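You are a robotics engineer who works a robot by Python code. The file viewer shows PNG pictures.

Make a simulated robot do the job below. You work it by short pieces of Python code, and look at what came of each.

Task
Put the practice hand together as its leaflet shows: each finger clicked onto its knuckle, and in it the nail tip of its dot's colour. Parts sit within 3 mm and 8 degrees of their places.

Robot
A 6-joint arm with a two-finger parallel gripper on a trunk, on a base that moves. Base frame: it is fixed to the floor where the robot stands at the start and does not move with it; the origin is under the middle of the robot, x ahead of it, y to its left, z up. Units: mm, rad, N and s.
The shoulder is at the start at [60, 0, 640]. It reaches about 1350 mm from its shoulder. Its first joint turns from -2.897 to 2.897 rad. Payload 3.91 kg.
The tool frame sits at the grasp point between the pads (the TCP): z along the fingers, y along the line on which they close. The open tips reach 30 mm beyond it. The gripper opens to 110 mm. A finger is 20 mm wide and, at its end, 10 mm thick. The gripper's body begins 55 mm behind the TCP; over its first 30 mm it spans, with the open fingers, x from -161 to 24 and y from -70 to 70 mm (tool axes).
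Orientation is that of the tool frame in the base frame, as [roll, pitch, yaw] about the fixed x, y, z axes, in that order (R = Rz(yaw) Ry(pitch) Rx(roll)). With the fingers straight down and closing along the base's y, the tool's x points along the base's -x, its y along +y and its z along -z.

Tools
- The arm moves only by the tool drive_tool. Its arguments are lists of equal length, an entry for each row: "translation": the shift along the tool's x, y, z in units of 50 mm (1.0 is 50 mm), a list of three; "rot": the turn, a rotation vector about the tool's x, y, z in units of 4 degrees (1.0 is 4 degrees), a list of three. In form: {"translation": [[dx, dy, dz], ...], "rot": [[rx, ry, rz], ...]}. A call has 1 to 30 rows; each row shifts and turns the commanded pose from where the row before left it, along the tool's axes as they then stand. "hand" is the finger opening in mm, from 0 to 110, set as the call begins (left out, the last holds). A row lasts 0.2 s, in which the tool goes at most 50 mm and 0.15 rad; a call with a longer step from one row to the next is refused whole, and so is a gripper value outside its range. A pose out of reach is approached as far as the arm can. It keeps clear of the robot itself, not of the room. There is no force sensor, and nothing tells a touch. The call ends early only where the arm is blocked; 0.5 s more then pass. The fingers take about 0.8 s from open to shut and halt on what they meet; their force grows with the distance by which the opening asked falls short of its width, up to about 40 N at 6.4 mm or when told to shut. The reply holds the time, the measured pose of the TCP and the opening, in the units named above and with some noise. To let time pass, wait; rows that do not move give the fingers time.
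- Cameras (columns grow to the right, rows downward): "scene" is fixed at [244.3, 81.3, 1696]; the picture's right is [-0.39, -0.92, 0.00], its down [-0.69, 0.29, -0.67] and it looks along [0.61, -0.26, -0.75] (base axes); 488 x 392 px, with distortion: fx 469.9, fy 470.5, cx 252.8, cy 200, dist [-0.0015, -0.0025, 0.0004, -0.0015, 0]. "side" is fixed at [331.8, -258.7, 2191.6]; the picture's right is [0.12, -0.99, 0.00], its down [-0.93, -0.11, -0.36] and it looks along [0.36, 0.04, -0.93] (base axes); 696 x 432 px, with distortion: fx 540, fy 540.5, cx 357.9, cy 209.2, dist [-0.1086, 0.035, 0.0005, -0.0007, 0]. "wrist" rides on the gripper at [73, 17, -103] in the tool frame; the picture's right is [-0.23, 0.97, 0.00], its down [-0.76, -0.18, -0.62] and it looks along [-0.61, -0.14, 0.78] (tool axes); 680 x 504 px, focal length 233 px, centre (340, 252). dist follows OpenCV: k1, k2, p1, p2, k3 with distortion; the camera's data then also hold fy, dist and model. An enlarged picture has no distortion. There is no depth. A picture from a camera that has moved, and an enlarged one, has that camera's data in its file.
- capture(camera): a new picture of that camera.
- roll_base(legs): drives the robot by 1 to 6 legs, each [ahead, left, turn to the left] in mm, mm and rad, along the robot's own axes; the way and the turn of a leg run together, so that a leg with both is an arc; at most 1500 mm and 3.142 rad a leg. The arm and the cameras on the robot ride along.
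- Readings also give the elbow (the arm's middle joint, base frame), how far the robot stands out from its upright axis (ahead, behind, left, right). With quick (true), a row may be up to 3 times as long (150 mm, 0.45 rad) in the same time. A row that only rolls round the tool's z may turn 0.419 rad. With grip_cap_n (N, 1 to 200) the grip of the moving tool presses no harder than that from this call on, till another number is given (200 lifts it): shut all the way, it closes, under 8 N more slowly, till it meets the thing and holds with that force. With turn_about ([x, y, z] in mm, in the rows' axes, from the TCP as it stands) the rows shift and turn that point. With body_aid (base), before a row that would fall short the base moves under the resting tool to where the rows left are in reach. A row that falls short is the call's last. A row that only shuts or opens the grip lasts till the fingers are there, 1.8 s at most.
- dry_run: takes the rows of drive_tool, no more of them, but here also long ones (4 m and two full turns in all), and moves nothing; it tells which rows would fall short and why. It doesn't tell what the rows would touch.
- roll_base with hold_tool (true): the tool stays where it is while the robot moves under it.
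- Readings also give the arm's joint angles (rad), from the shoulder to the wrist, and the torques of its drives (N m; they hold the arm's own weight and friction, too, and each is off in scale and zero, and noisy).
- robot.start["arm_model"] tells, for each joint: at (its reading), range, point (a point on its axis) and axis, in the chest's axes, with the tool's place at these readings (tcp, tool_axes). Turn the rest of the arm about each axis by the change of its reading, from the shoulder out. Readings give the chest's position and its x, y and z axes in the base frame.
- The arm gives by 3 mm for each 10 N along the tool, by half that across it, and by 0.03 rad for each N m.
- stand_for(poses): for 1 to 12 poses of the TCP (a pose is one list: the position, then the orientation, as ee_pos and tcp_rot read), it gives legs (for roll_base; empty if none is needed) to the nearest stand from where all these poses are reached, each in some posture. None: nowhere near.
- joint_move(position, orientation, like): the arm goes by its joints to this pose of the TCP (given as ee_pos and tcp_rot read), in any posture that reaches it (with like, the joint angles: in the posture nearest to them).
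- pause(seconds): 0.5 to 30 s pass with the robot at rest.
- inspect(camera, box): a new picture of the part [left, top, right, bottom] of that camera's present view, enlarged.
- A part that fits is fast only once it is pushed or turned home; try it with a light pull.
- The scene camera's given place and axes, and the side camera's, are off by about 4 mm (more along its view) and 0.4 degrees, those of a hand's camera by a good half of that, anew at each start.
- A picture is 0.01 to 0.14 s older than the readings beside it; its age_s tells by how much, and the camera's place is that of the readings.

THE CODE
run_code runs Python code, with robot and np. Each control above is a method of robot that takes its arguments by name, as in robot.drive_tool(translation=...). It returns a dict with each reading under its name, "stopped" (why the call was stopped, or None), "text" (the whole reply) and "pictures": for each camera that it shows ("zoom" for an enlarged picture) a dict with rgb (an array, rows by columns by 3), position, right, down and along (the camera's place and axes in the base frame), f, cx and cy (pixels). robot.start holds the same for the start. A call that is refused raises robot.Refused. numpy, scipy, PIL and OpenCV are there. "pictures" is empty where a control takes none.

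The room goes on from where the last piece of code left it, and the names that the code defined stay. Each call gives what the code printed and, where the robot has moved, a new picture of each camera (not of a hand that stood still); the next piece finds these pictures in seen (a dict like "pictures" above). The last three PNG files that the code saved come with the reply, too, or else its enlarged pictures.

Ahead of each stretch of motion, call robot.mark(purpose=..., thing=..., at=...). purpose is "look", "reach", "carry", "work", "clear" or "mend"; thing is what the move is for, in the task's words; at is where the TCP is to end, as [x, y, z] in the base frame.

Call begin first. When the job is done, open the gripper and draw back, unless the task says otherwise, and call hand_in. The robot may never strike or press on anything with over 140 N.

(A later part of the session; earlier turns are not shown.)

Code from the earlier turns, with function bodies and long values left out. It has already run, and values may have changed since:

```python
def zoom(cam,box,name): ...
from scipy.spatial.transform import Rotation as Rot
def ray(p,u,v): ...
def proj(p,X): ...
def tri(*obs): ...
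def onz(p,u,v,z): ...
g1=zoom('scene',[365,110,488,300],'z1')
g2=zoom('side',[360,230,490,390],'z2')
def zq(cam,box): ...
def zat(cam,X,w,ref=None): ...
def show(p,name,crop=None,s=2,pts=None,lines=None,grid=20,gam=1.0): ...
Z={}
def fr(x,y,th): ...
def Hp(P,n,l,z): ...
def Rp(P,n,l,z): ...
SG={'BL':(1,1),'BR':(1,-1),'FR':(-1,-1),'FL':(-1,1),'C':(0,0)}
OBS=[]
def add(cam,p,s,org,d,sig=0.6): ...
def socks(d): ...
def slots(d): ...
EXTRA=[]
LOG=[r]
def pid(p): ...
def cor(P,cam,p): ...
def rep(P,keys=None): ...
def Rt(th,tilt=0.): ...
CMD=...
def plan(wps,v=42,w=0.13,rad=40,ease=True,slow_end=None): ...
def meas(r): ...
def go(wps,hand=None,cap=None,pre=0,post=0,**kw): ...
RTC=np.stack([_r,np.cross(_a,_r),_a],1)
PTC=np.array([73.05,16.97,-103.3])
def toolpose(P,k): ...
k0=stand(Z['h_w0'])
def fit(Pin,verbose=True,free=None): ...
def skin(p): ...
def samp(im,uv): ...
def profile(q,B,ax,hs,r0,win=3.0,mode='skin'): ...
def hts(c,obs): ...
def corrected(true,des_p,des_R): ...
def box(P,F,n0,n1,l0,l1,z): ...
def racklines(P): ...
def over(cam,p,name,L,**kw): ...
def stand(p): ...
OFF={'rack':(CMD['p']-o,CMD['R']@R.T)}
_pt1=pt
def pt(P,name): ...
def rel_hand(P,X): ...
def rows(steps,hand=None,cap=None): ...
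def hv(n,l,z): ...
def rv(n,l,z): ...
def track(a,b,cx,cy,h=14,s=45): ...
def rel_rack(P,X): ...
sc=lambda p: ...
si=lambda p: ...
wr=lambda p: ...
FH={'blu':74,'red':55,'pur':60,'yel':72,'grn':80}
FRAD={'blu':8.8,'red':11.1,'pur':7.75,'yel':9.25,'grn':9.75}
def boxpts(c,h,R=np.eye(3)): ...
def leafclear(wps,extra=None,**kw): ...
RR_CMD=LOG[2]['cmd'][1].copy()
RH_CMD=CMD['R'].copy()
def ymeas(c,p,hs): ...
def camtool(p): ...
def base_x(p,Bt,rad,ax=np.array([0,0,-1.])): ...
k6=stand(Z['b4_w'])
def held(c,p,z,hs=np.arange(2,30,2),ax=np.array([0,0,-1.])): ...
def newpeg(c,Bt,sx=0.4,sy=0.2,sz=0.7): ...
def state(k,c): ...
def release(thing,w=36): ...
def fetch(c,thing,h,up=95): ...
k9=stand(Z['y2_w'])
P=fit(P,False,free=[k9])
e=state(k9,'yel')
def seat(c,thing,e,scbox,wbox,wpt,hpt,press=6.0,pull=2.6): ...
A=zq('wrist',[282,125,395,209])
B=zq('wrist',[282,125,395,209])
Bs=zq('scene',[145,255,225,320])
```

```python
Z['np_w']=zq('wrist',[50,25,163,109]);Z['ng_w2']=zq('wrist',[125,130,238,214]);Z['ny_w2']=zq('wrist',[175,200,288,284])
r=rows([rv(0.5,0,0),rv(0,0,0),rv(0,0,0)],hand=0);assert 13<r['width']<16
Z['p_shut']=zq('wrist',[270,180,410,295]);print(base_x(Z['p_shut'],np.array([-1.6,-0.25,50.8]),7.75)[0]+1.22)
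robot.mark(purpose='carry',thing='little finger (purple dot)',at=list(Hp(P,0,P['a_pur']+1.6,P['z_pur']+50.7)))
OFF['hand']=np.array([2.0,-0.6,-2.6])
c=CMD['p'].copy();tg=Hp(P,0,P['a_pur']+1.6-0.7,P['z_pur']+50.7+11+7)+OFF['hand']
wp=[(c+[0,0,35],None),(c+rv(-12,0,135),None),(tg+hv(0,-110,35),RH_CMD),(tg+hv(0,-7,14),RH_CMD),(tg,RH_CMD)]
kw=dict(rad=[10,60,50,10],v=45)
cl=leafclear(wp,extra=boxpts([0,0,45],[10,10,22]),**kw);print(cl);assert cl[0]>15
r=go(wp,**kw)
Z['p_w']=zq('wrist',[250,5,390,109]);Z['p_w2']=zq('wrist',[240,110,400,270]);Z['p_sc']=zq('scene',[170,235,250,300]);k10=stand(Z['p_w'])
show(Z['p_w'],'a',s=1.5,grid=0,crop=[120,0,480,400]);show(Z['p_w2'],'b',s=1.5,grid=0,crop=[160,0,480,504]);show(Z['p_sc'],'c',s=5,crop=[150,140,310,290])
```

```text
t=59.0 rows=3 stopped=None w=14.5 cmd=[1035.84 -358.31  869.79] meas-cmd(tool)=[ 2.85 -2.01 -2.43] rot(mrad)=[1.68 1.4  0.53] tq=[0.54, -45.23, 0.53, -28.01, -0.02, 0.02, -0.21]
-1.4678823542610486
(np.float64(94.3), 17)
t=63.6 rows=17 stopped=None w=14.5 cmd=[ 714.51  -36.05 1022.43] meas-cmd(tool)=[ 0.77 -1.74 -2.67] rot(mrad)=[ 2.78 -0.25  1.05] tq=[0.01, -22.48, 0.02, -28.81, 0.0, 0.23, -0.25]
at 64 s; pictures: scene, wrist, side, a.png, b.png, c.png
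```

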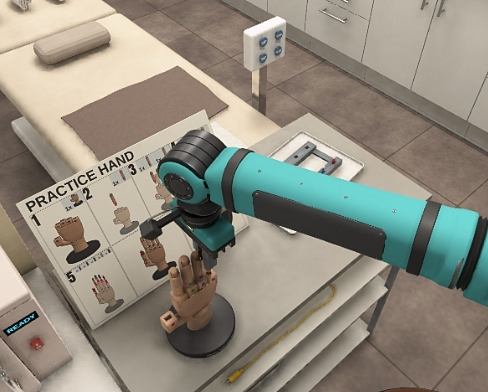

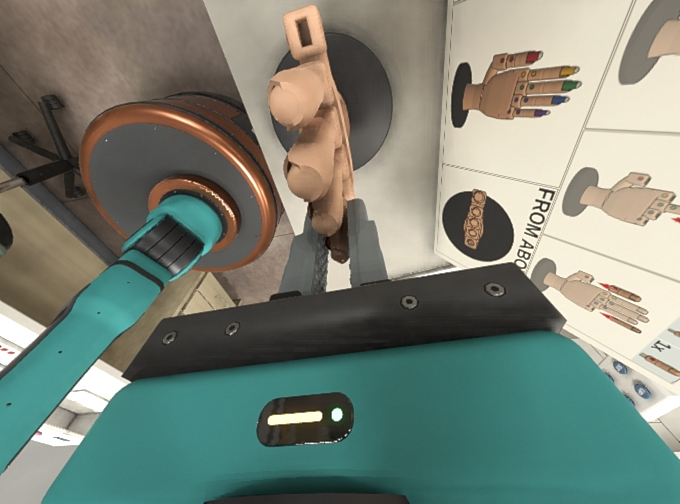

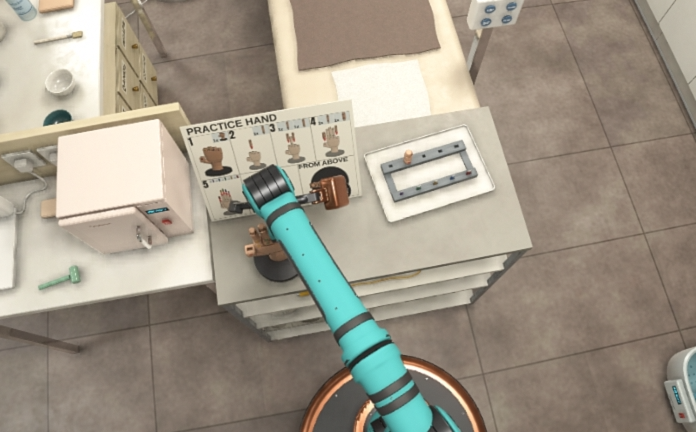

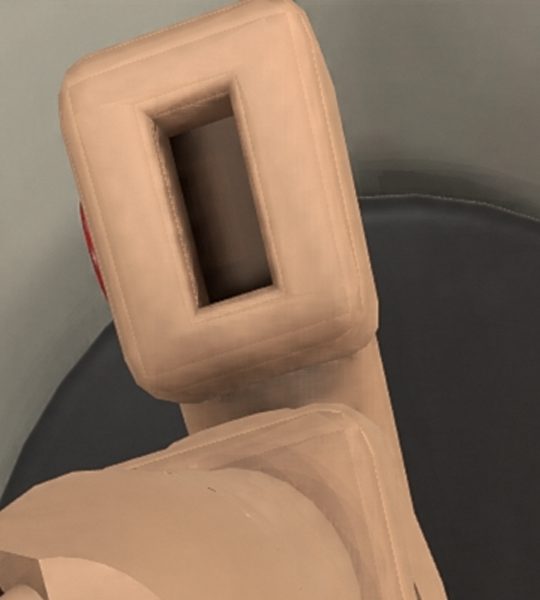

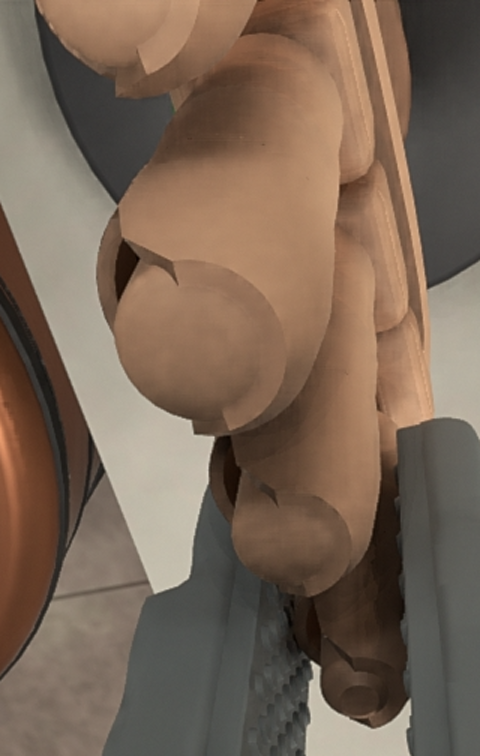

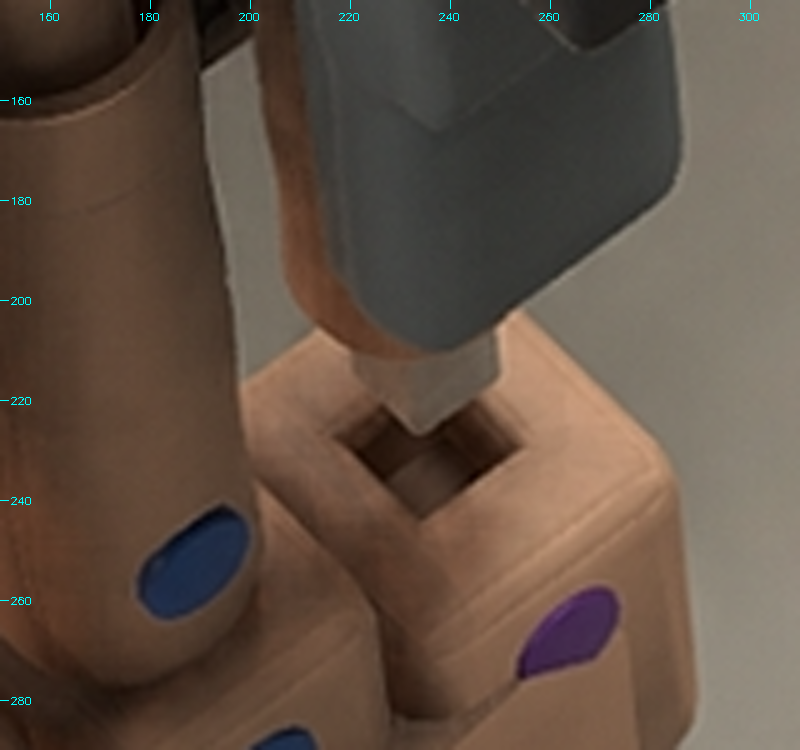

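```python
newpeg('pur',[-1.5,-0.2,50.7],sy=0.15)
def freept(name,X):
    for a,v in zip('xyz',X): P[name+a]=float(v)
freept('free.gL',Hp(P,0.6,5.4,P['z_grn']+80));freept('free.gR',Hp(P,0.6,-5.4,P['z_grn']+80))
add('wrist',Z['p_w'],1.5,(120,0),socks({'red':[(236,78),(278,289),(196,310),(143,113)]}),sig=1.3)
add('wrist',Z['p_w2'],1.5,(160,0),{'free.gL':(177,285),'free.gR':(222,417)},sig=1.0)
add('wrist',Z['b4_w'],1.2,(0,0),{'free.gL':(291,266),'free.gR':(332,408)},sig=1.2)
add('scene',Z['p_sc'],5,(150,140),{f'peg.{k10}.pur.BL':(353,373),f'peg.{k10}.pur.FL':(420,439),f'peg.{k10}.pur.FR':(503,374)},sig=0.5)
add('scene',Z['p_sc'],5,(150,140),socks({'pur':[(330,437),None,(526,446),(421,523)]}),sig=0.5)
EXTRA.append(lambda P:[(pt(P,n)[2]-P['z_grn']-80)/0.5 for n in('free.gL','free.gR')])
P=fit(P,True,free=[k10,k6,'free','pgx_pur','pgy_pur','pgz_pur','pga_pur']);e=state(k10,'pur')
print([rel_hand(P,pt(P,n)) for n in('free.gL','free.gR')])
d=hv(-e[0],-e[1],0)
r=rows([d*0.7+hv(0,0,-(e[2]-1.2)*0.35),d*0.3+hv(0,0,-(e[2]-1.2)*0.4),hv(0,0,-(e[2]-1.2)*0.25)])
Z['p2_w']=zq('wrist',[250,5,390,109]);Z['p2_w2']=zq('wrist',[240,110,400,270]);Z['p2_sc']=zq('scene',[170,235,250,300]);k11=stand(Z['p2_w'])
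t=track(Z['p_w'],Z['p2_w'],260,130,h=70,s=40);print(t)
show(Z['p2_w2'],'b',s=2,grid=0,crop=[200,120,400,360]);show(Z['p2_sc'],'c',s=6,crop=[190,180,290,260])
```

```text
rms 0.8757791003937336
  big scene sock.red.BR [-1.89 -0.89]
  big wrist slot.yel.BR [1.14 2.24]
peg rel socket n,l,z [ 0.25 -0.57  6.71] peg in tool [np.float64(-1.15), np.float64(-0.19), np.float64(61.96)] yaw -0.004 tool rot vs hand [-0.72  0.96  3.58] cmd-true [ 1.5  -0.37 -2.58] stand sd [np.float64(0.28), np.float64(0.24), np.float64(0.42)]
[array([   0.04,    4.87, 1049.27]), array([  -0.08,   -5.63, 1049.16])]
t=64.5 rows=3 stopped=None w=14.5 cmd=[ 714.09  -35.6  1016.92] meas-cmd(tool)=[ 1.92 -2.49 -2.39] rot(mrad)=[ 2.78 -0.25  1.05] tq=[0.58, -22.35, 0.02, -28.36, 0.1, 0.11, -0.27]
(array([ 1.14, -1.66]), np.float32(0.9907619))
at 64 s; pictures: scene, wrist, side, b.png, c.png
```

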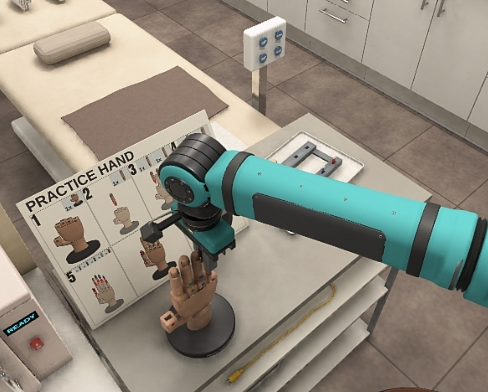

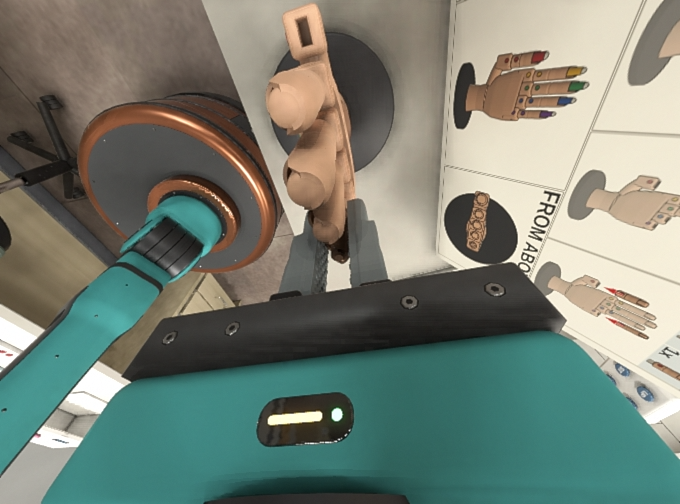

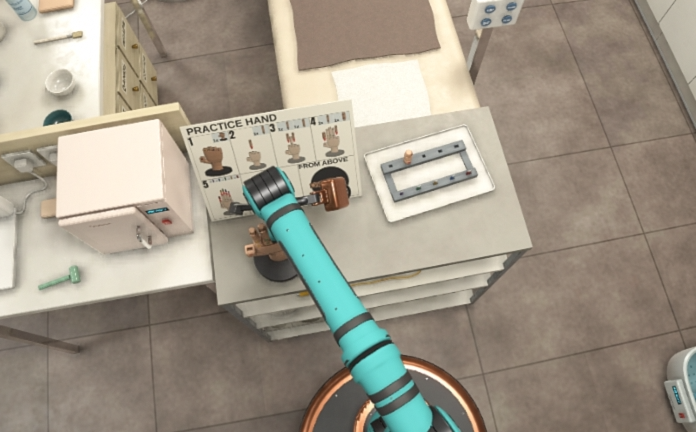

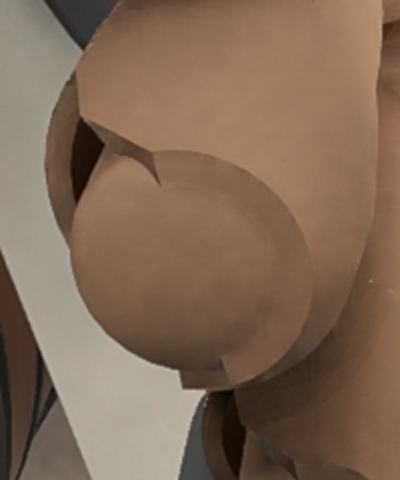

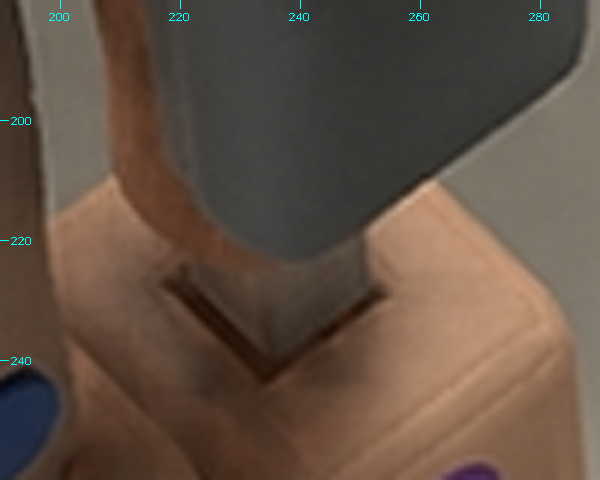

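```python
add('wrist',Z['p2_w2'],2,(200,120),{'free.gL':(161,187),'free.gR':(221,355)},sig=1.0)
add('scene',Z['p2_sc'],6,(190,180),{f'peg.{k11}.pur.FL':(271,361),f'peg.{k11}.pur.BL':(189,283),f'peg.{k11}.pur.FR':(372,282)},sig=0.6)
u,v=proj(wr(Z['p_w']),pt(P,'sock.red.C'))+t[0];OBS.append(('wrist',Z['p2_w'],'sock.red.C',u,v,0.7))
P=fit(P,False,free=[k11]);e=state(k11,'pur')
seat('pur','little finger (purple dot)',e,[170,235,250,300],[250,5,390,109],(260,130),(120,320),pull=3.2)
print('expected seated z',P['z_pur']+50.9)
```

```text
rms 0.8997368274366114
peg rel socket n,l,z [-0.53 -0.04  1.36] peg in tool [np.float64(-1.15), np.float64(-0.19), np.float64(61.96)] yaw -0.004 tool rot vs hand [-0.88  0.43  4.27] cmd-true [ 2.01 -0.19 -2.74] stand sd [np.float64(0.16), np.float64(0.17), np.float64(0.23)]
t=65.6 rows=4 stopped=None w=14.5 cmd=[ 714.48  -35.43 1009.62] meas-cmd(tool)=[ 1.29 -2.38 -1.69] rot(mrad)=[ 2.78 -2.25  1.05] tq=[-0.97, -21.96, 0.07, -27.25, 0.09, 0.12, -0.17]
t=66.7 rows=5 stopped=None w=14.5 cmd=[714.48 -35.43 998.56] meas-cmd(tool)=[ 1.28 -1.41 -8.65] rot(mrad)=[-5.22 -1.26  1.05] tq=[-0.37, -12.25, 0.18, -16.76, 0.12, 0.18, -0.14]
t=67.6 rows=3 stopped=None w=14.5 cmd=[ 714.48  -35.43 1007.76] meas-cmd(tool)=[ 1.33 -1.32  0.65] rot(mrad)=[-0.21 -3.27  5.04] tq=[-0.56, -25.14, 0.13, -31.88, 0.21, -0.28, -0.29]
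pressed->pulled wrist px (array([-0.09,  0.44]), np.float32(0.9991096)) hand in scene (array([-0.07,  0.04]), np.float32(0.9940928))
expected seated z 1007.2323938093517
at 68 s; pictures: scene, wrist, side, c.png
```

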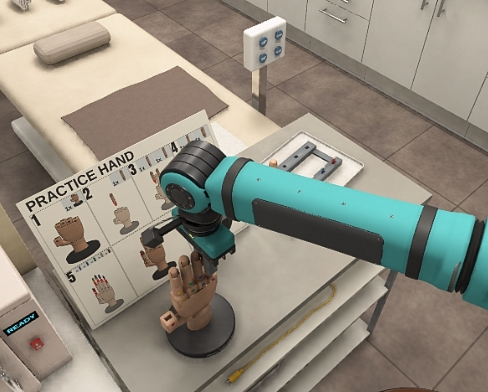

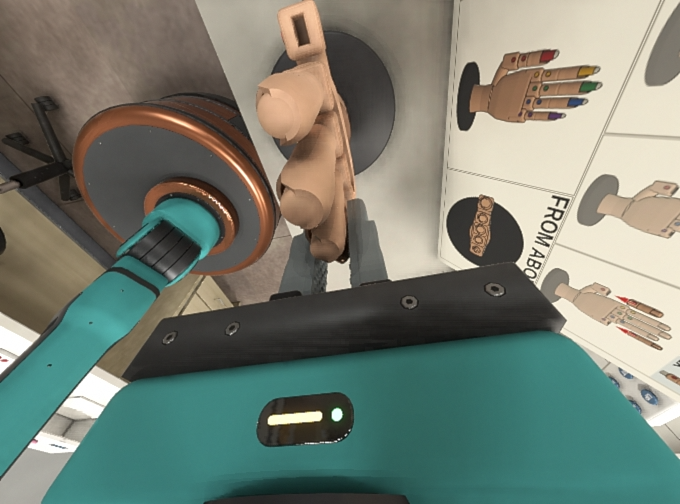

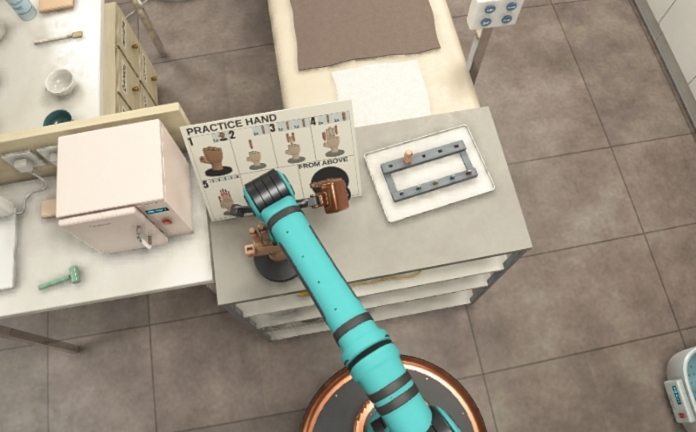

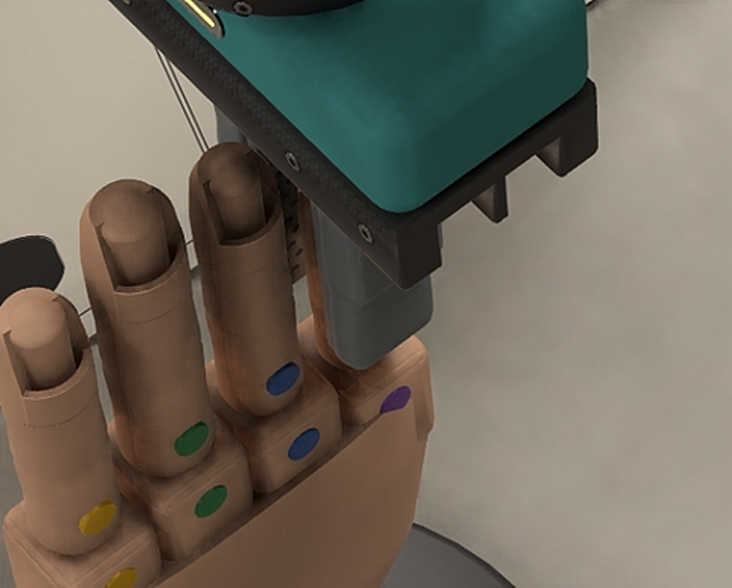

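```python
o,R=toolpose(P,k0);q=sc(g1)
L=[]
for x in range(-160,1,20): L.append(proj(q,np.array([o+R@[x,0,z] for z in(-40,-160)])))
for z in range(-40,-161,-20): L.append(proj(q,np.array([o+R@[x,0,z] for x in(0,-160)])))
show(g1,'a',crop=[200,30,480,330],s=3,lines=L,grid=0)
print('grid corner x=-160,z=-40 at',(proj(q,o+R@[-160,0,-40])-[200,30])*3,' x=0,z=-40 at',(proj(q,o+R@[0,0,-40])-[200,30])*3)
for a,b in [((289,60),(311,60)),((226,92),(274,40)),((346,96),(325,127))]:
    X,e=tri((sc(g1),*a),(si(g2),*b));print(R.T@(X-o),e)
bx=zq('side',[290,160,370,230]);show(bx,'b',s=1,grid=0)
```

```text
grid corner x=-160,z=-40 at [189.47 277.94]  x=0,z=-40 at [603.83 736.82]
[-130.67   26.11 -135.6 ] [0.41 0.41]
[-154.61   50.56  -94.59] [0.52 0.52]
[ -86.4    12.97 -135.44] [0.58 0.58]
at 68 s; pictures: a.png, b.png
```

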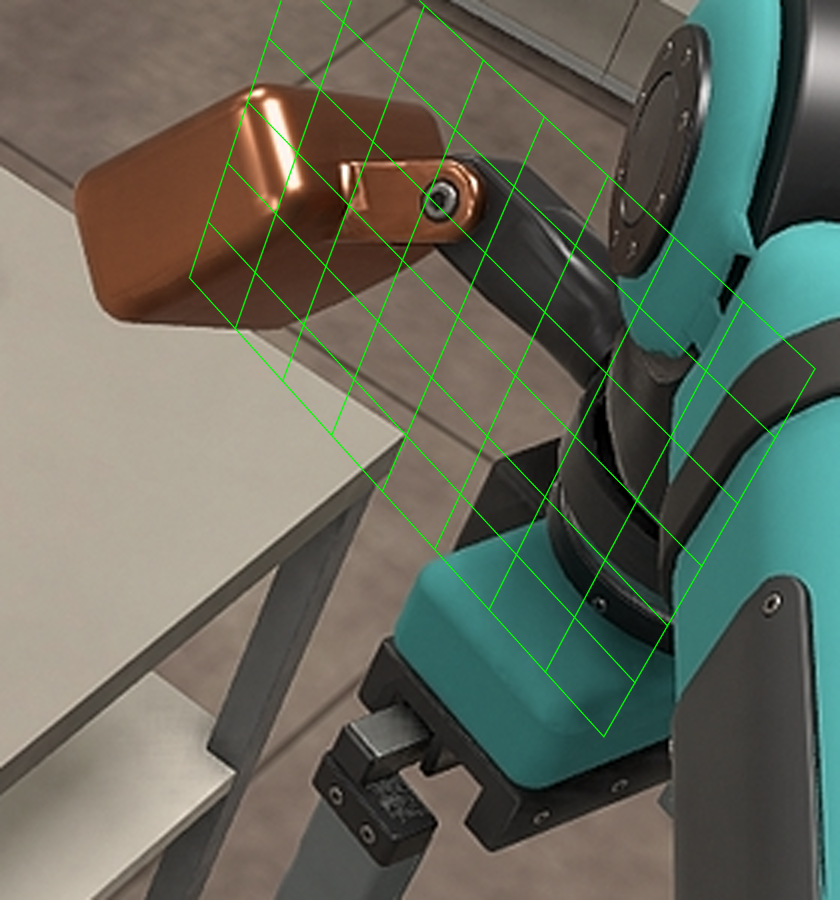

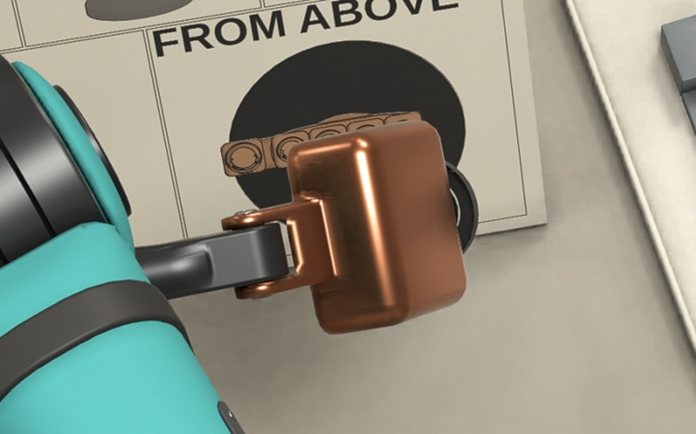

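```python
TI=np.radians(12);TILT={'red':TI}
RY=Rot.from_rotvec([0,-TI,0]).as_matrix();RRT=RR_CMD@RY;RHT=RH_CMD@RY
AX=np.array([-np.sin(TI),0,-np.cos(TI)]);EX=np.array([np.cos(TI),0,-np.sin(TI)])
GP=np.vstack([boxpts([0,0,-70],[24,70,15]),boxpts([0,0,0],[10,38,30]),boxpts(PTC-13*RTC[:,2],[13,13,13],RTC),boxpts([-130,15,-105],[32,45,36])])
release('little finger (purple dot)',w=38)
c0=CMD['p'].copy();tg=Rp(P,0,53.5,P['rz']+55+45)+OFF['rack'][0]+rv(0.5,0,0)
wp=[(c0+[0,0,85],None),(Rp(P,-45,105,P['rz']+175),RRT),(tg+[0,0,25],RRT),(tg,RRT)]
kw=dict(rad=[28,60,15],v=45);cl=leafclear(wp,**kw);print(cl);assert cl[0]>20
robot.mark(purpose='reach',thing='thumb (red dot)',at=list(Rp(P,0,53.5,P['rz']+50)))
r=go(wp,**kw)
def thumb_meas(p,hs):
    Bt=ymeas('red',p,hs);x,sx=base_x(p,Bt,11.1,AX);dl=x-Bt[0]+1.22
    B=Bt+dl*EX+np.array([0,0.2*dl,0]);print('thumb base: left',B@EX,'back',B[1],'down',-B@AX,sx);return B
p=zq('wrist',[275,160,401,254]);B=thumb_meas(p,np.arange(3,38,3));show(p,'a',s=1,grid=0)
```

```text
t=68.3 rows=1 stopped=None w=37.5 cmd=[ 714.48  -35.43 1007.76] meas-cmd(tool)=[ 1.44 -1.59 -2.65] rot(mrad)=[ 4.98  1.75 -3.95] tq=[0.6, -22.18, 0.01, -28.03, 0.01, 0.24, -0.27]
(np.float64(31.2), 15)
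t=71.7 rows=15 stopped=None w=37.5 cmd=[1013.25 -311.37  919.51] meas-cmd(tool)=[ 1.63 -1.93 -1.37] rot(mrad)=[7.32 0.84 1.79] tq=[0.73, -41.76, -0.07, -27.87, -0.18, -0.13, -0.17]
n good 8 r 11.24 off 0.12 sd 0.06 finger base in tool [19.38  1.32 99.1 ]
thumb base: left 1.2730482433109014 back 1.8991361937782263 down 100.96630441275256 1.0956565830608425
at 72 s; pictures: scene, wrist, side, a.png
```

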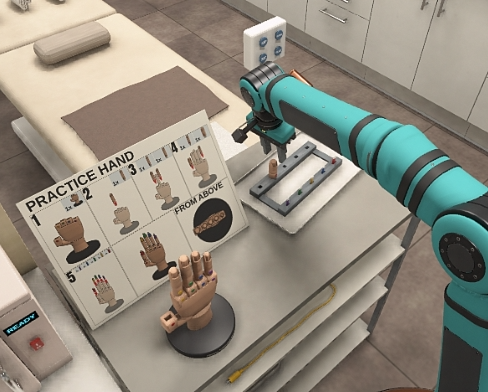

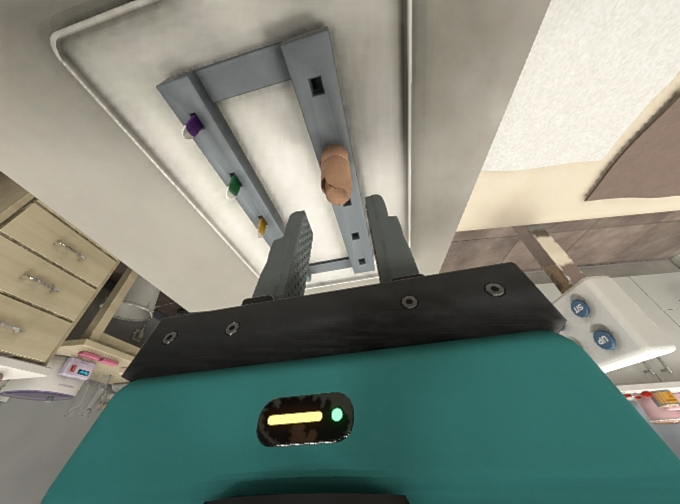

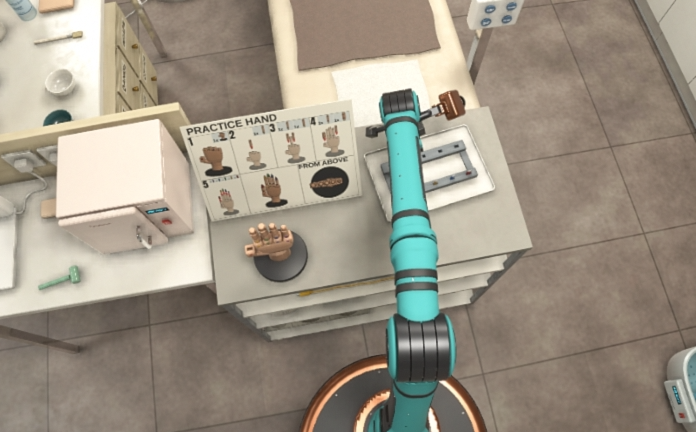

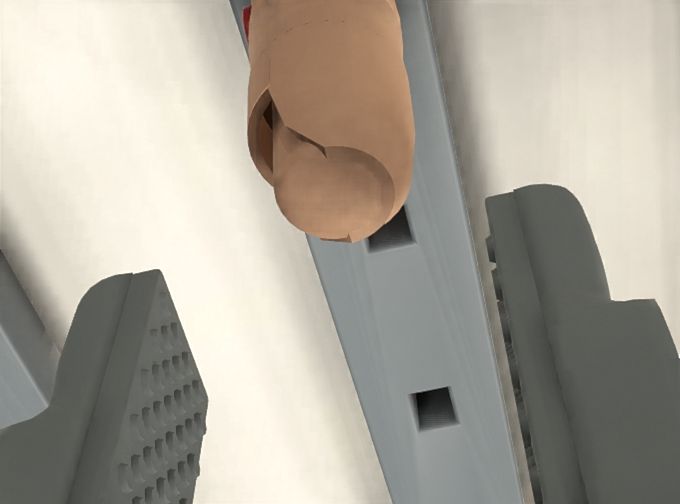

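```python
p=zq('wrist',[275,130,401,224]);B=thumb_meas(p,np.arange(3,38,3))
dl=B@EX+3.5;dn=B[1]-0.3;dz=-B@AX-0.4-50;print(dl,dn,dz);assert abs(dl)<3.5 and abs(dn)<3
tp=CMD['p']+rv(dn,dl,-dz)
wp=[(np.r_[tp[:2],CMD['p'][2]-14],None),(tp,None)];cl=leafclear(wp,rad=8,v=22);print(cl);assert cl[0]>9
r=go(wp,rad=8,v=22)
p=zq('wrist',[275,160,401,254]);B=thumb_meas(p,np.arange(3,38,3));Z['red_open']=p;show(p,'a',s=1,grid=0,crop=[120,0,560,504])
```

```text
n good 7 r 11.3 off 0.12 sd 0.07 finger base in tool [19.38  1.32 99.1 ]
thumb base: left -1.9223852301993238 back 1.2600494990761812 down 100.96630441275258 0.09698990862807069
1.5776147698006762 0.9600494990761812 50.56630441275257
(np.float64(19.2), 4)
t=72.9 rows=4 stopped=None w=37.5 cmd=[1013.44 -309.53  868.94] meas-cmd(tool)=[ 0.44 -1.38 -2.31] rot(mrad)=[5.32 0.83 1.8 ] tq=[-0.07, -42.87, -0.15, -27.28, -0.15, -0.08, -0.15]
n good 10 r 11.15 off 1.43 sd 0.08 finger base in tool [ 7.11 -0.29 49.98]
thumb base: left -4.271867742036201 back -0.4583038285123381 down 50.36329846009188 0.16817045011695395
at 73 s; pictures: scene, wrist, side, a.png
```

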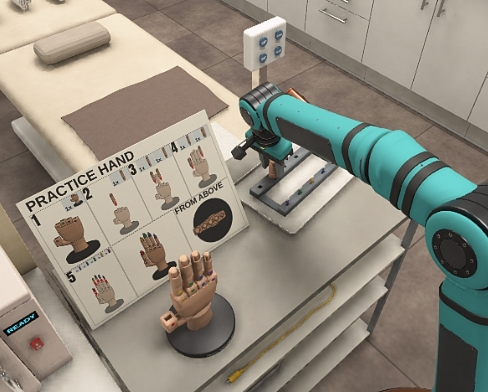

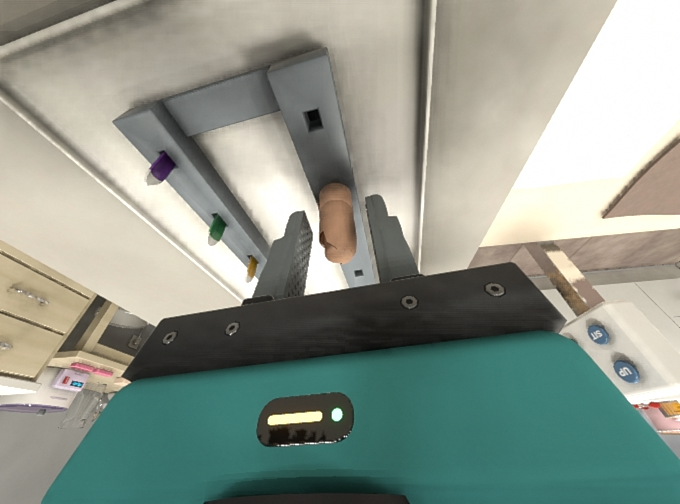

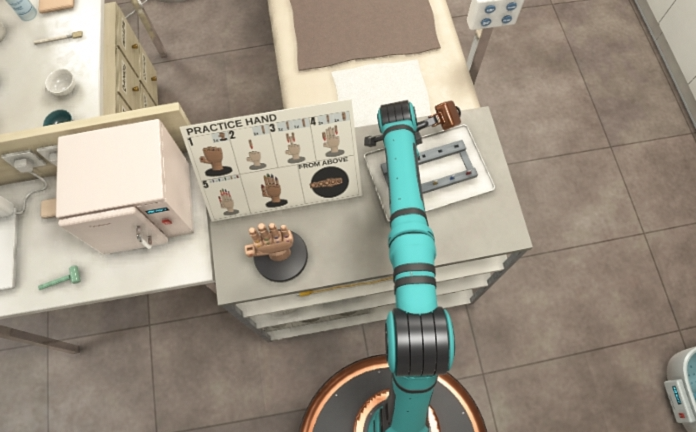

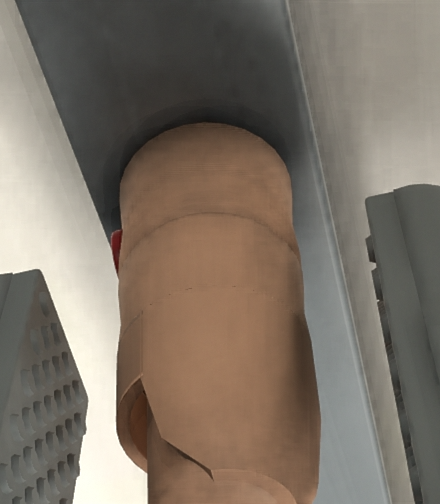

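```python
Z['np_w2']=zq('wrist',[110,125,223,209]);Z['ng_w3']=zq('wrist',[170,195,283,279])
r=go([],hand=0,post=1);assert 19<r['width']<24
robot.mark(purpose='carry',thing='thumb (red dot)',at=list(Hp(P,0,P['a_red']+4,P['z_red']+50.3)))
c=CMD['p'].copy();tg=Hp(P,0,P['a_red']+4+0.5,P['z_red']+50.3+11+8)+OFF['hand']+hv(0,-0.5,0)
top=np.r_[tg[:2],1135.]
wp=[(c+[0,0,35],None),(c+rv(-25,0,150),None),(top+hv(10,-150,0),RHT),(top+hv(0,18,0),RHT),(tg+hv(0,2,25),RHT),(tg,RHT)]
kw=dict(rad=[10,70,60,30,15],v=45)
cl=leafclear(wp,extra=boxpts([7,0,45],[12,12,22]),**kw);print(cl);assert cl[0]>15
# clearance of gripper and thumb to the fitted fingers along the way
def handclear(wps,extra,cols=('yel','grn','blu','pur'),add_h=0,**kw):
    tr,ro,_,_=plan(wps,**kw);p,R=CMD['p']-OFF['hand'],CMD['R'].copy();best=(1e9,)
    F=np.vstack([[Hp(P,FRAD[c]*np.cos(a),P.get('a_'+c,0)+FRAD[c]*np.sin(a),P['z_'+c]+h) for a in np.linspace(0,6.28,12) for h in np.linspace(0,FH[c]+add_h,9)] for c in cols])
    BX=[([0,0,-70],[24,70,15]),([-130,15,-105],[32,45,36]),(PTC-13*RTC[:,2],[18,18,18])]+extra
    for i,(t,w) in enumerate(zip(tr,ro)):
        for f in range(4):
            p=p+R@np.array(t)*12.5;R=R@Rot.from_rotvec(np.array(w)*np.radians(1)).as_matrix();X=(F-p)@R
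            for j,(cc,hh) in enumerate(BX): best=min(best,(round(float(np.linalg.norm(np.maximum(np.abs(X-cc)-hh,0),axis=1).min()),1),i,j))
    return best
hc=handclear(wp,[([0,0,-10],[10,26,40]),([6,0,45],[11,11,18])],**kw);print(hc);assert hc[0]>4
r=go(wp,**kw)
Z['t_w']=zq('wrist',[282,135,395,219]);Z['t_sc']=zq('scene',[130,280,210,345]);k12=stand(Z['t_w'])
show(Z['t_w'],'a',s=2.5,grid=0,crop=[190,100,470,400]);show(Z['t_sc'],'c',s=5,crop=[140,140,320,300])
```

```text
t=73.8 rows=1 stopped=None w=21.1 cmd=[1013.44 -309.53  868.94] meas-cmd(tool)=[ 0.4  -1.06 -2.3 ] rot(mrad)=[ 5.23  1.83 -7.98] tq=[-0.21, -41.17, 0.29, -27.56, -0.22, -0.19, -0.11]
(np.float64(19.5), 22)
(10.2, 20, 3)
t=78.6 rows=22 stopped=None w=21.1 cmd=[681.01  60.03 976.62] meas-cmd(tool)=[ 1.27 -2.59 -2.3 ] rot(mrad)=[ 4.29  2.19 -3.58] tq=[-0.63, -30.01, 0.14, -27.05, -0.17, 0.29, -0.17]
at 79 s; pictures: scene, wrist, side, a.png, c.png
```

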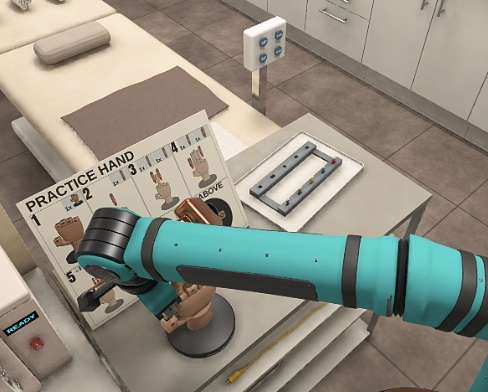

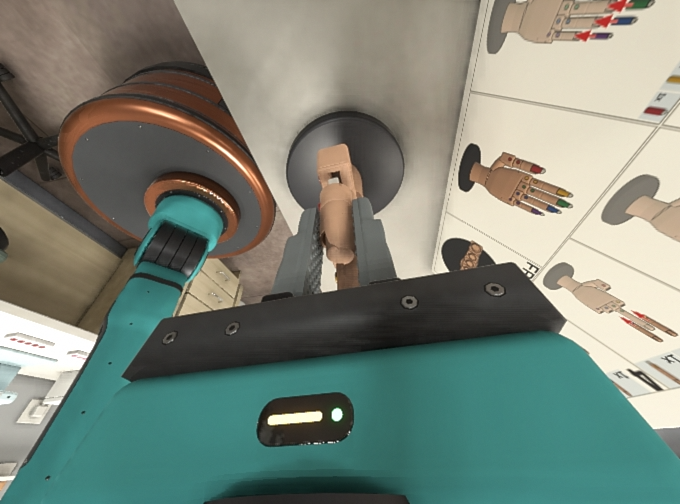

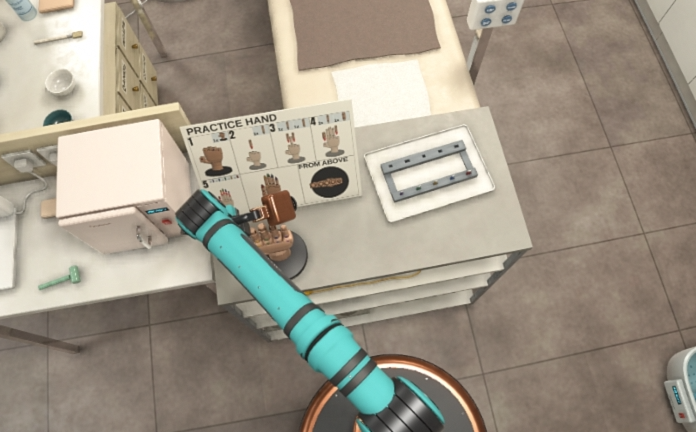

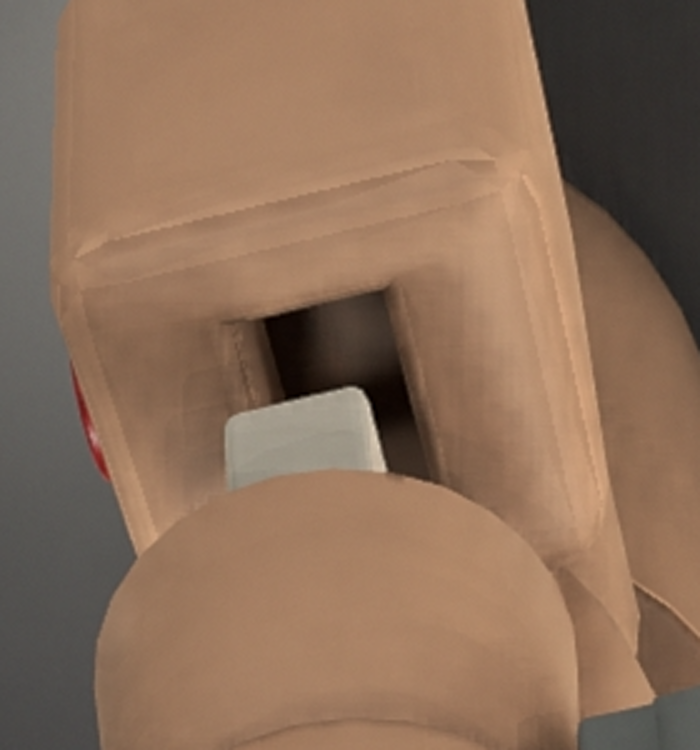

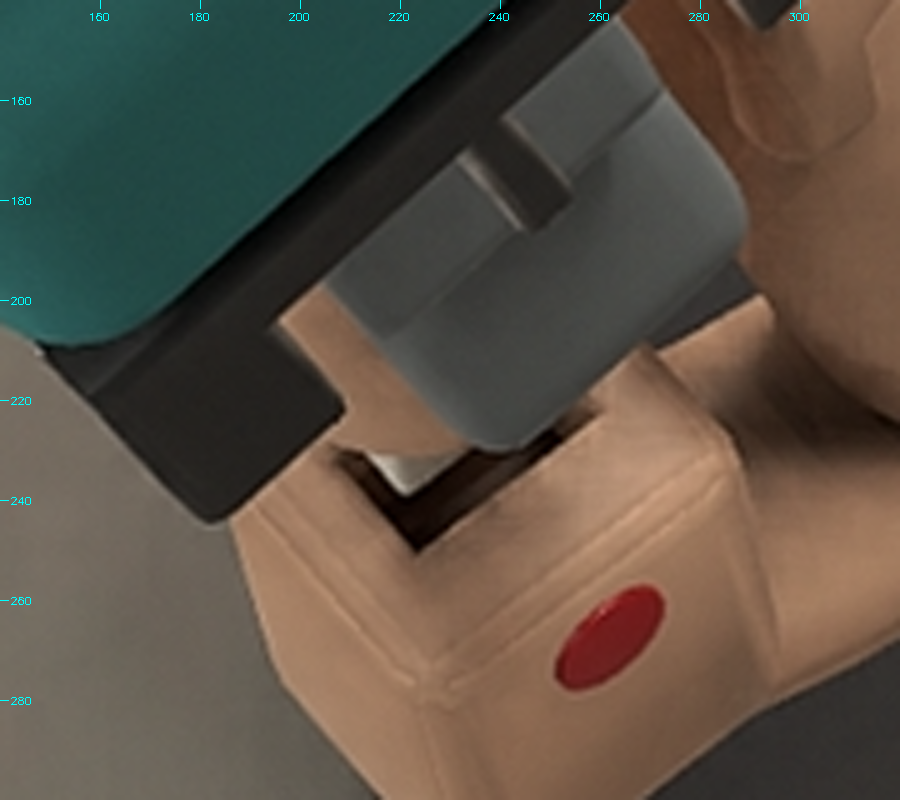

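```python
def pt(P,name):
    t=name.split('.')
    if t[0]=='peg':
        o,R=toolpose(P,t[1]);c=t[2];s=SG[t[3]];a=P['pga_'+c]
        if c in TILT: R=R@Rot.from_rotvec([0,TILT[c],0]).as_matrix()
        l,n=s[1]*P['pgw_'+c]/2,s[0]*P['pgd']/2
        return o+R@np.array([P['pgx_'+c]+l*np.cos(a)-n*np.sin(a),P['pgy_'+c]+l*np.sin(a)+n*np.cos(a),P['pgz_'+c]])
    return _pt1(P,name)
newpeg('red',[-4.0,-0.2,50.3],sx=0.7,sy=0.2)
add('wrist',Z['t_w'],2.5,(190,100),socks({'red':[(397,285),None,None,(222,325)]}),sig=1.3)
add('wrist',Z['t_w'],2.5,(190,100),{f'peg.{k12}.red.FL':(225,418),f'peg.{k12}.red.BL':(364,384)},sig=1.0)
add('scene',Z['t_sc'],5,(140,140),{f'peg.{k12}.red.FL':(406,498)},sig=0.5)
add('scene',Z['t_sc'],5,(140,140),socks({'red':[None,None,(607,412),(418,554)]}),sig=0.5)
P=fit(P,True,free=[k12,'pgx_red','pgy_red','pgz_red','pga_red','pgw_red']);e=state(k12,'red')
print('socket check',[ (proj(sc(Z['t_sc']),pt(P,'sock.red.'+k))-[140,140])*5 for k in('FL','FR')])
d=hv(-e[0],-e[1],0)
r=rows([d*0.7+hv(0,0,-(e[2]-1.3)*0.35),d*0.3+hv(0,0,-(e[2]-1.3)*0.4),hv(0,0,-(e[2]-1.3)*0.25)])
Z['t2_w']=zq('wrist',[282,135,395,219]);Z['t2_sc']=zq('scene',[130,280,210,345]);k13=stand(Z['t2_w'])
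show(Z['t2_w'],'a',s=2.5,grid=0,crop=[230,200,420,330]);show(Z['t2_sc'],'c',s=5,crop=[180,190,290,280])
```

```text
rms 0.9096422860893592
  big scene sock.red.BR [-1.89 -0.89]
  big wrist slot.yel.BR [1.14 2.24]
  big wrist free.gR [0.24 5.22]
  big scene sock.red.FL [-1.41  1.26]
peg rel socket n,l,z [-1.05  0.26  7.15] peg in tool [np.float64(-4.25), np.float64(-0.06), np.float64(61.33)] yaw -0.001 tool rot vs hand [   1.59 -208.72    0.22] cmd-true [ 3.   -0.75 -1.78] stand sd [np.float64(0.37), np.float64(0.43), np.float64(0.58)]
socket check [array([410.96, 560.32]), array([605.78, 413.05])]
t=79.4 rows=3 stopped=None w=21.1 cmd=[682.09  60.13 970.77] meas-cmd(tool)=[ 0.87 -1.93 -4.11] rot(mrad)=[ 4.29  2.19 -3.58] tq=[0.22, -29.22, 0.23, -27.19, -0.28, 0.34, -0.11]
at 79 s; pictures: scene, wrist, side, a.png, c.png
```

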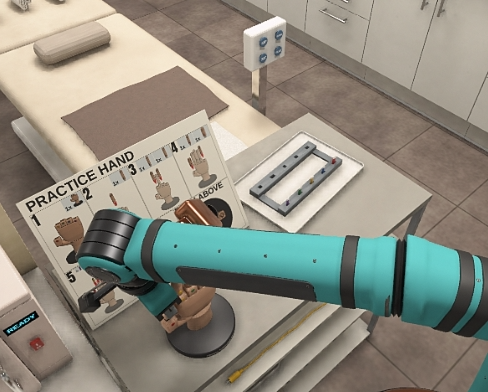

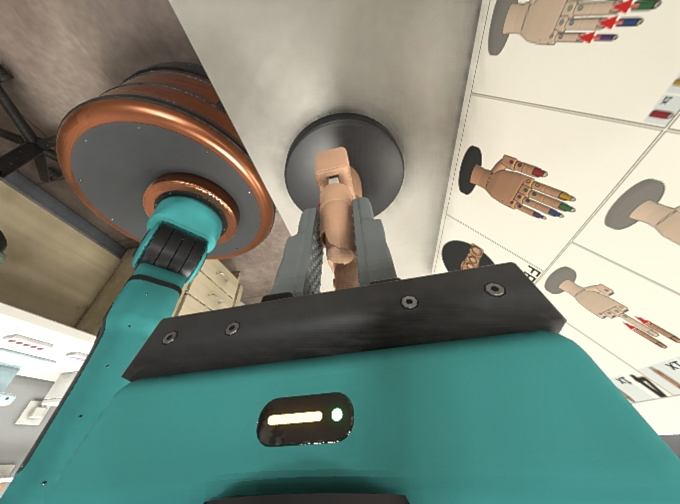

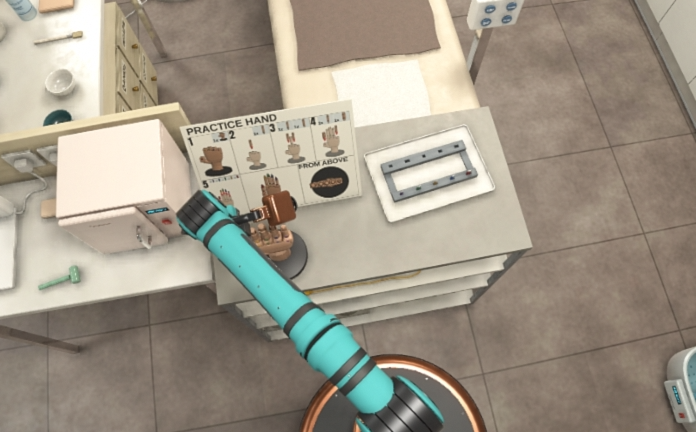

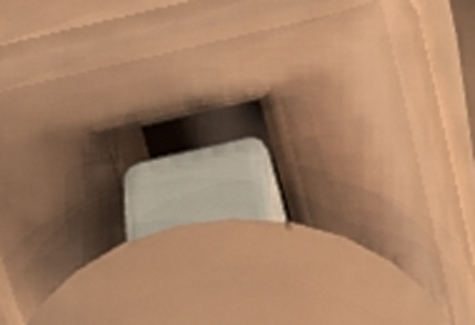

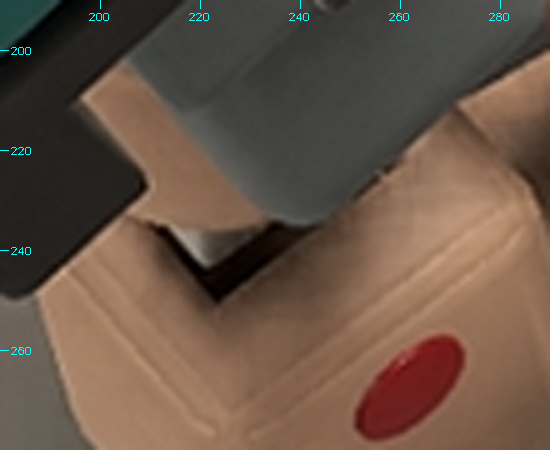

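```python
OBS[:]=[o for o in OBS if not(o[1] is Z['t_sc'] and o[2]=='sock.red.FL') and not(o[1] is Z['p2_w2'] and o[2]=='free.gR')]
add('wrist',Z['t2_w'],2.5,(230,200),socks({'red':[(272,94),None,None,(92,133)]}),sig=1.3)
add('scene',Z['t2_sc'],5,(180,190),{f'peg.{k13}.red.FL':(207,271)},sig=0.5)
P=fit(P,False,free=[k13]);e=state(k13,'red')
seat('red','thumb (red dot)',e,[130,280,210,345],[282,135,395,219],(290,120),(400,150),pull=3.0)
print('expected seated z',P['z_red']+50.3)
```

```text
rms 0.8721789966242784
peg rel socket n,l,z [ 0.36 -0.06  1.99] peg in tool [np.float64(-4.25), np.float64(-0.06), np.float64(61.33)] yaw -0.001 tool rot vs hand [   2.98 -208.76    1.02] cmd-true [ 2.56 -0.84 -2.47] stand sd [np.float64(0.35), np.float64(0.35), np.float64(0.28)]
t=80.3 rows=4 stopped=None w=21.1 cmd=[681.81  60.08 963.47] meas-cmd(tool)=[ 0.41 -2.17 -7.48] rot(mrad)=[ 5.28 -5.81 -3.59] tq=[-1.14, -22.18, -0.35, -20.91, 0.18, 0.23, -0.13]
RESISTANCE
expected seated z 960.2195988691632
at 80 s; pictures: scene, wrist, side, 204_zoom.png
```

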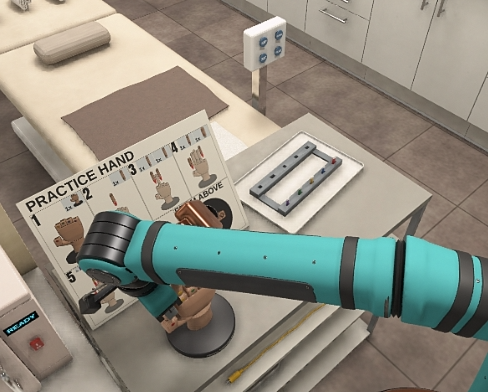

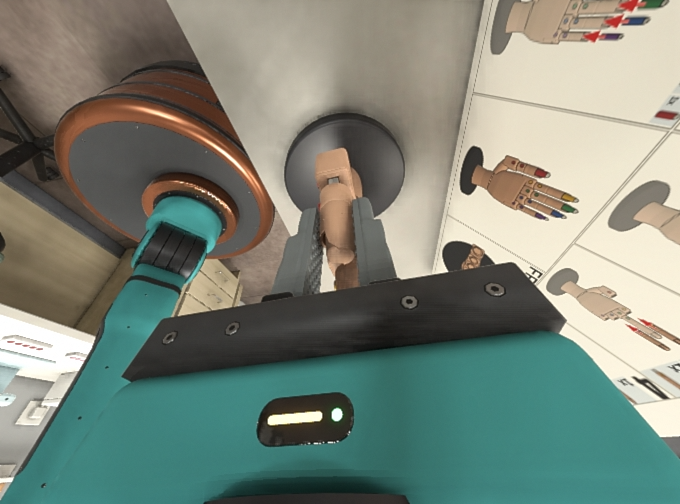

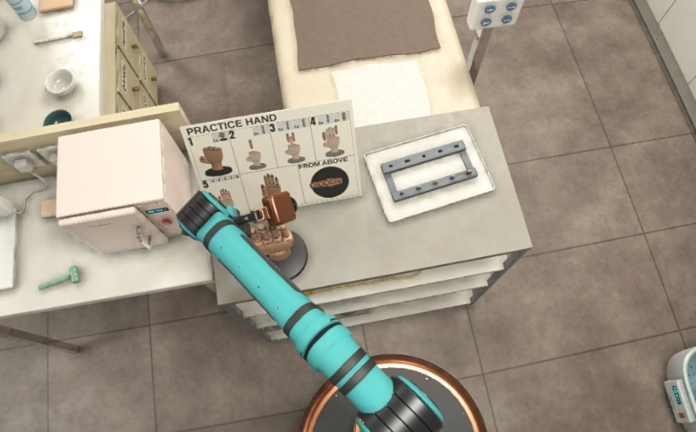

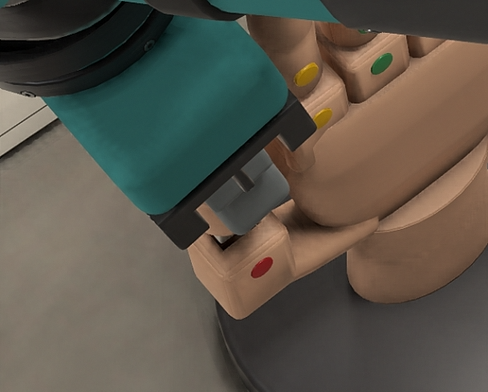

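```python
Z['t3_w']=zq('wrist',[282,135,395,219]);Z['t3_sc']=zq('scene',[130,280,210,345]);k14=stand(Z['t3_w'])
show(Z['t3_w'],'a',s=4,grid=20,crop=[230,200,420,330],gam=0.8);show(Z['t3_sc'],'c',s=7,crop=[180,190,290,280],gam=0.7)
print(track(Z['t2_sc'],Z['t3_sc'],262,268,h=18,s=8),track(Z['t2_w'],Z['t3_w'],360,180,h=35,s=25))
```

```text
(array([0.05, 0.04]), np.float32(0.9696347)) (array([3.78, 9.05]), np.float32(0.95920247))
at 80 s; pictures: a.png, c.png
```

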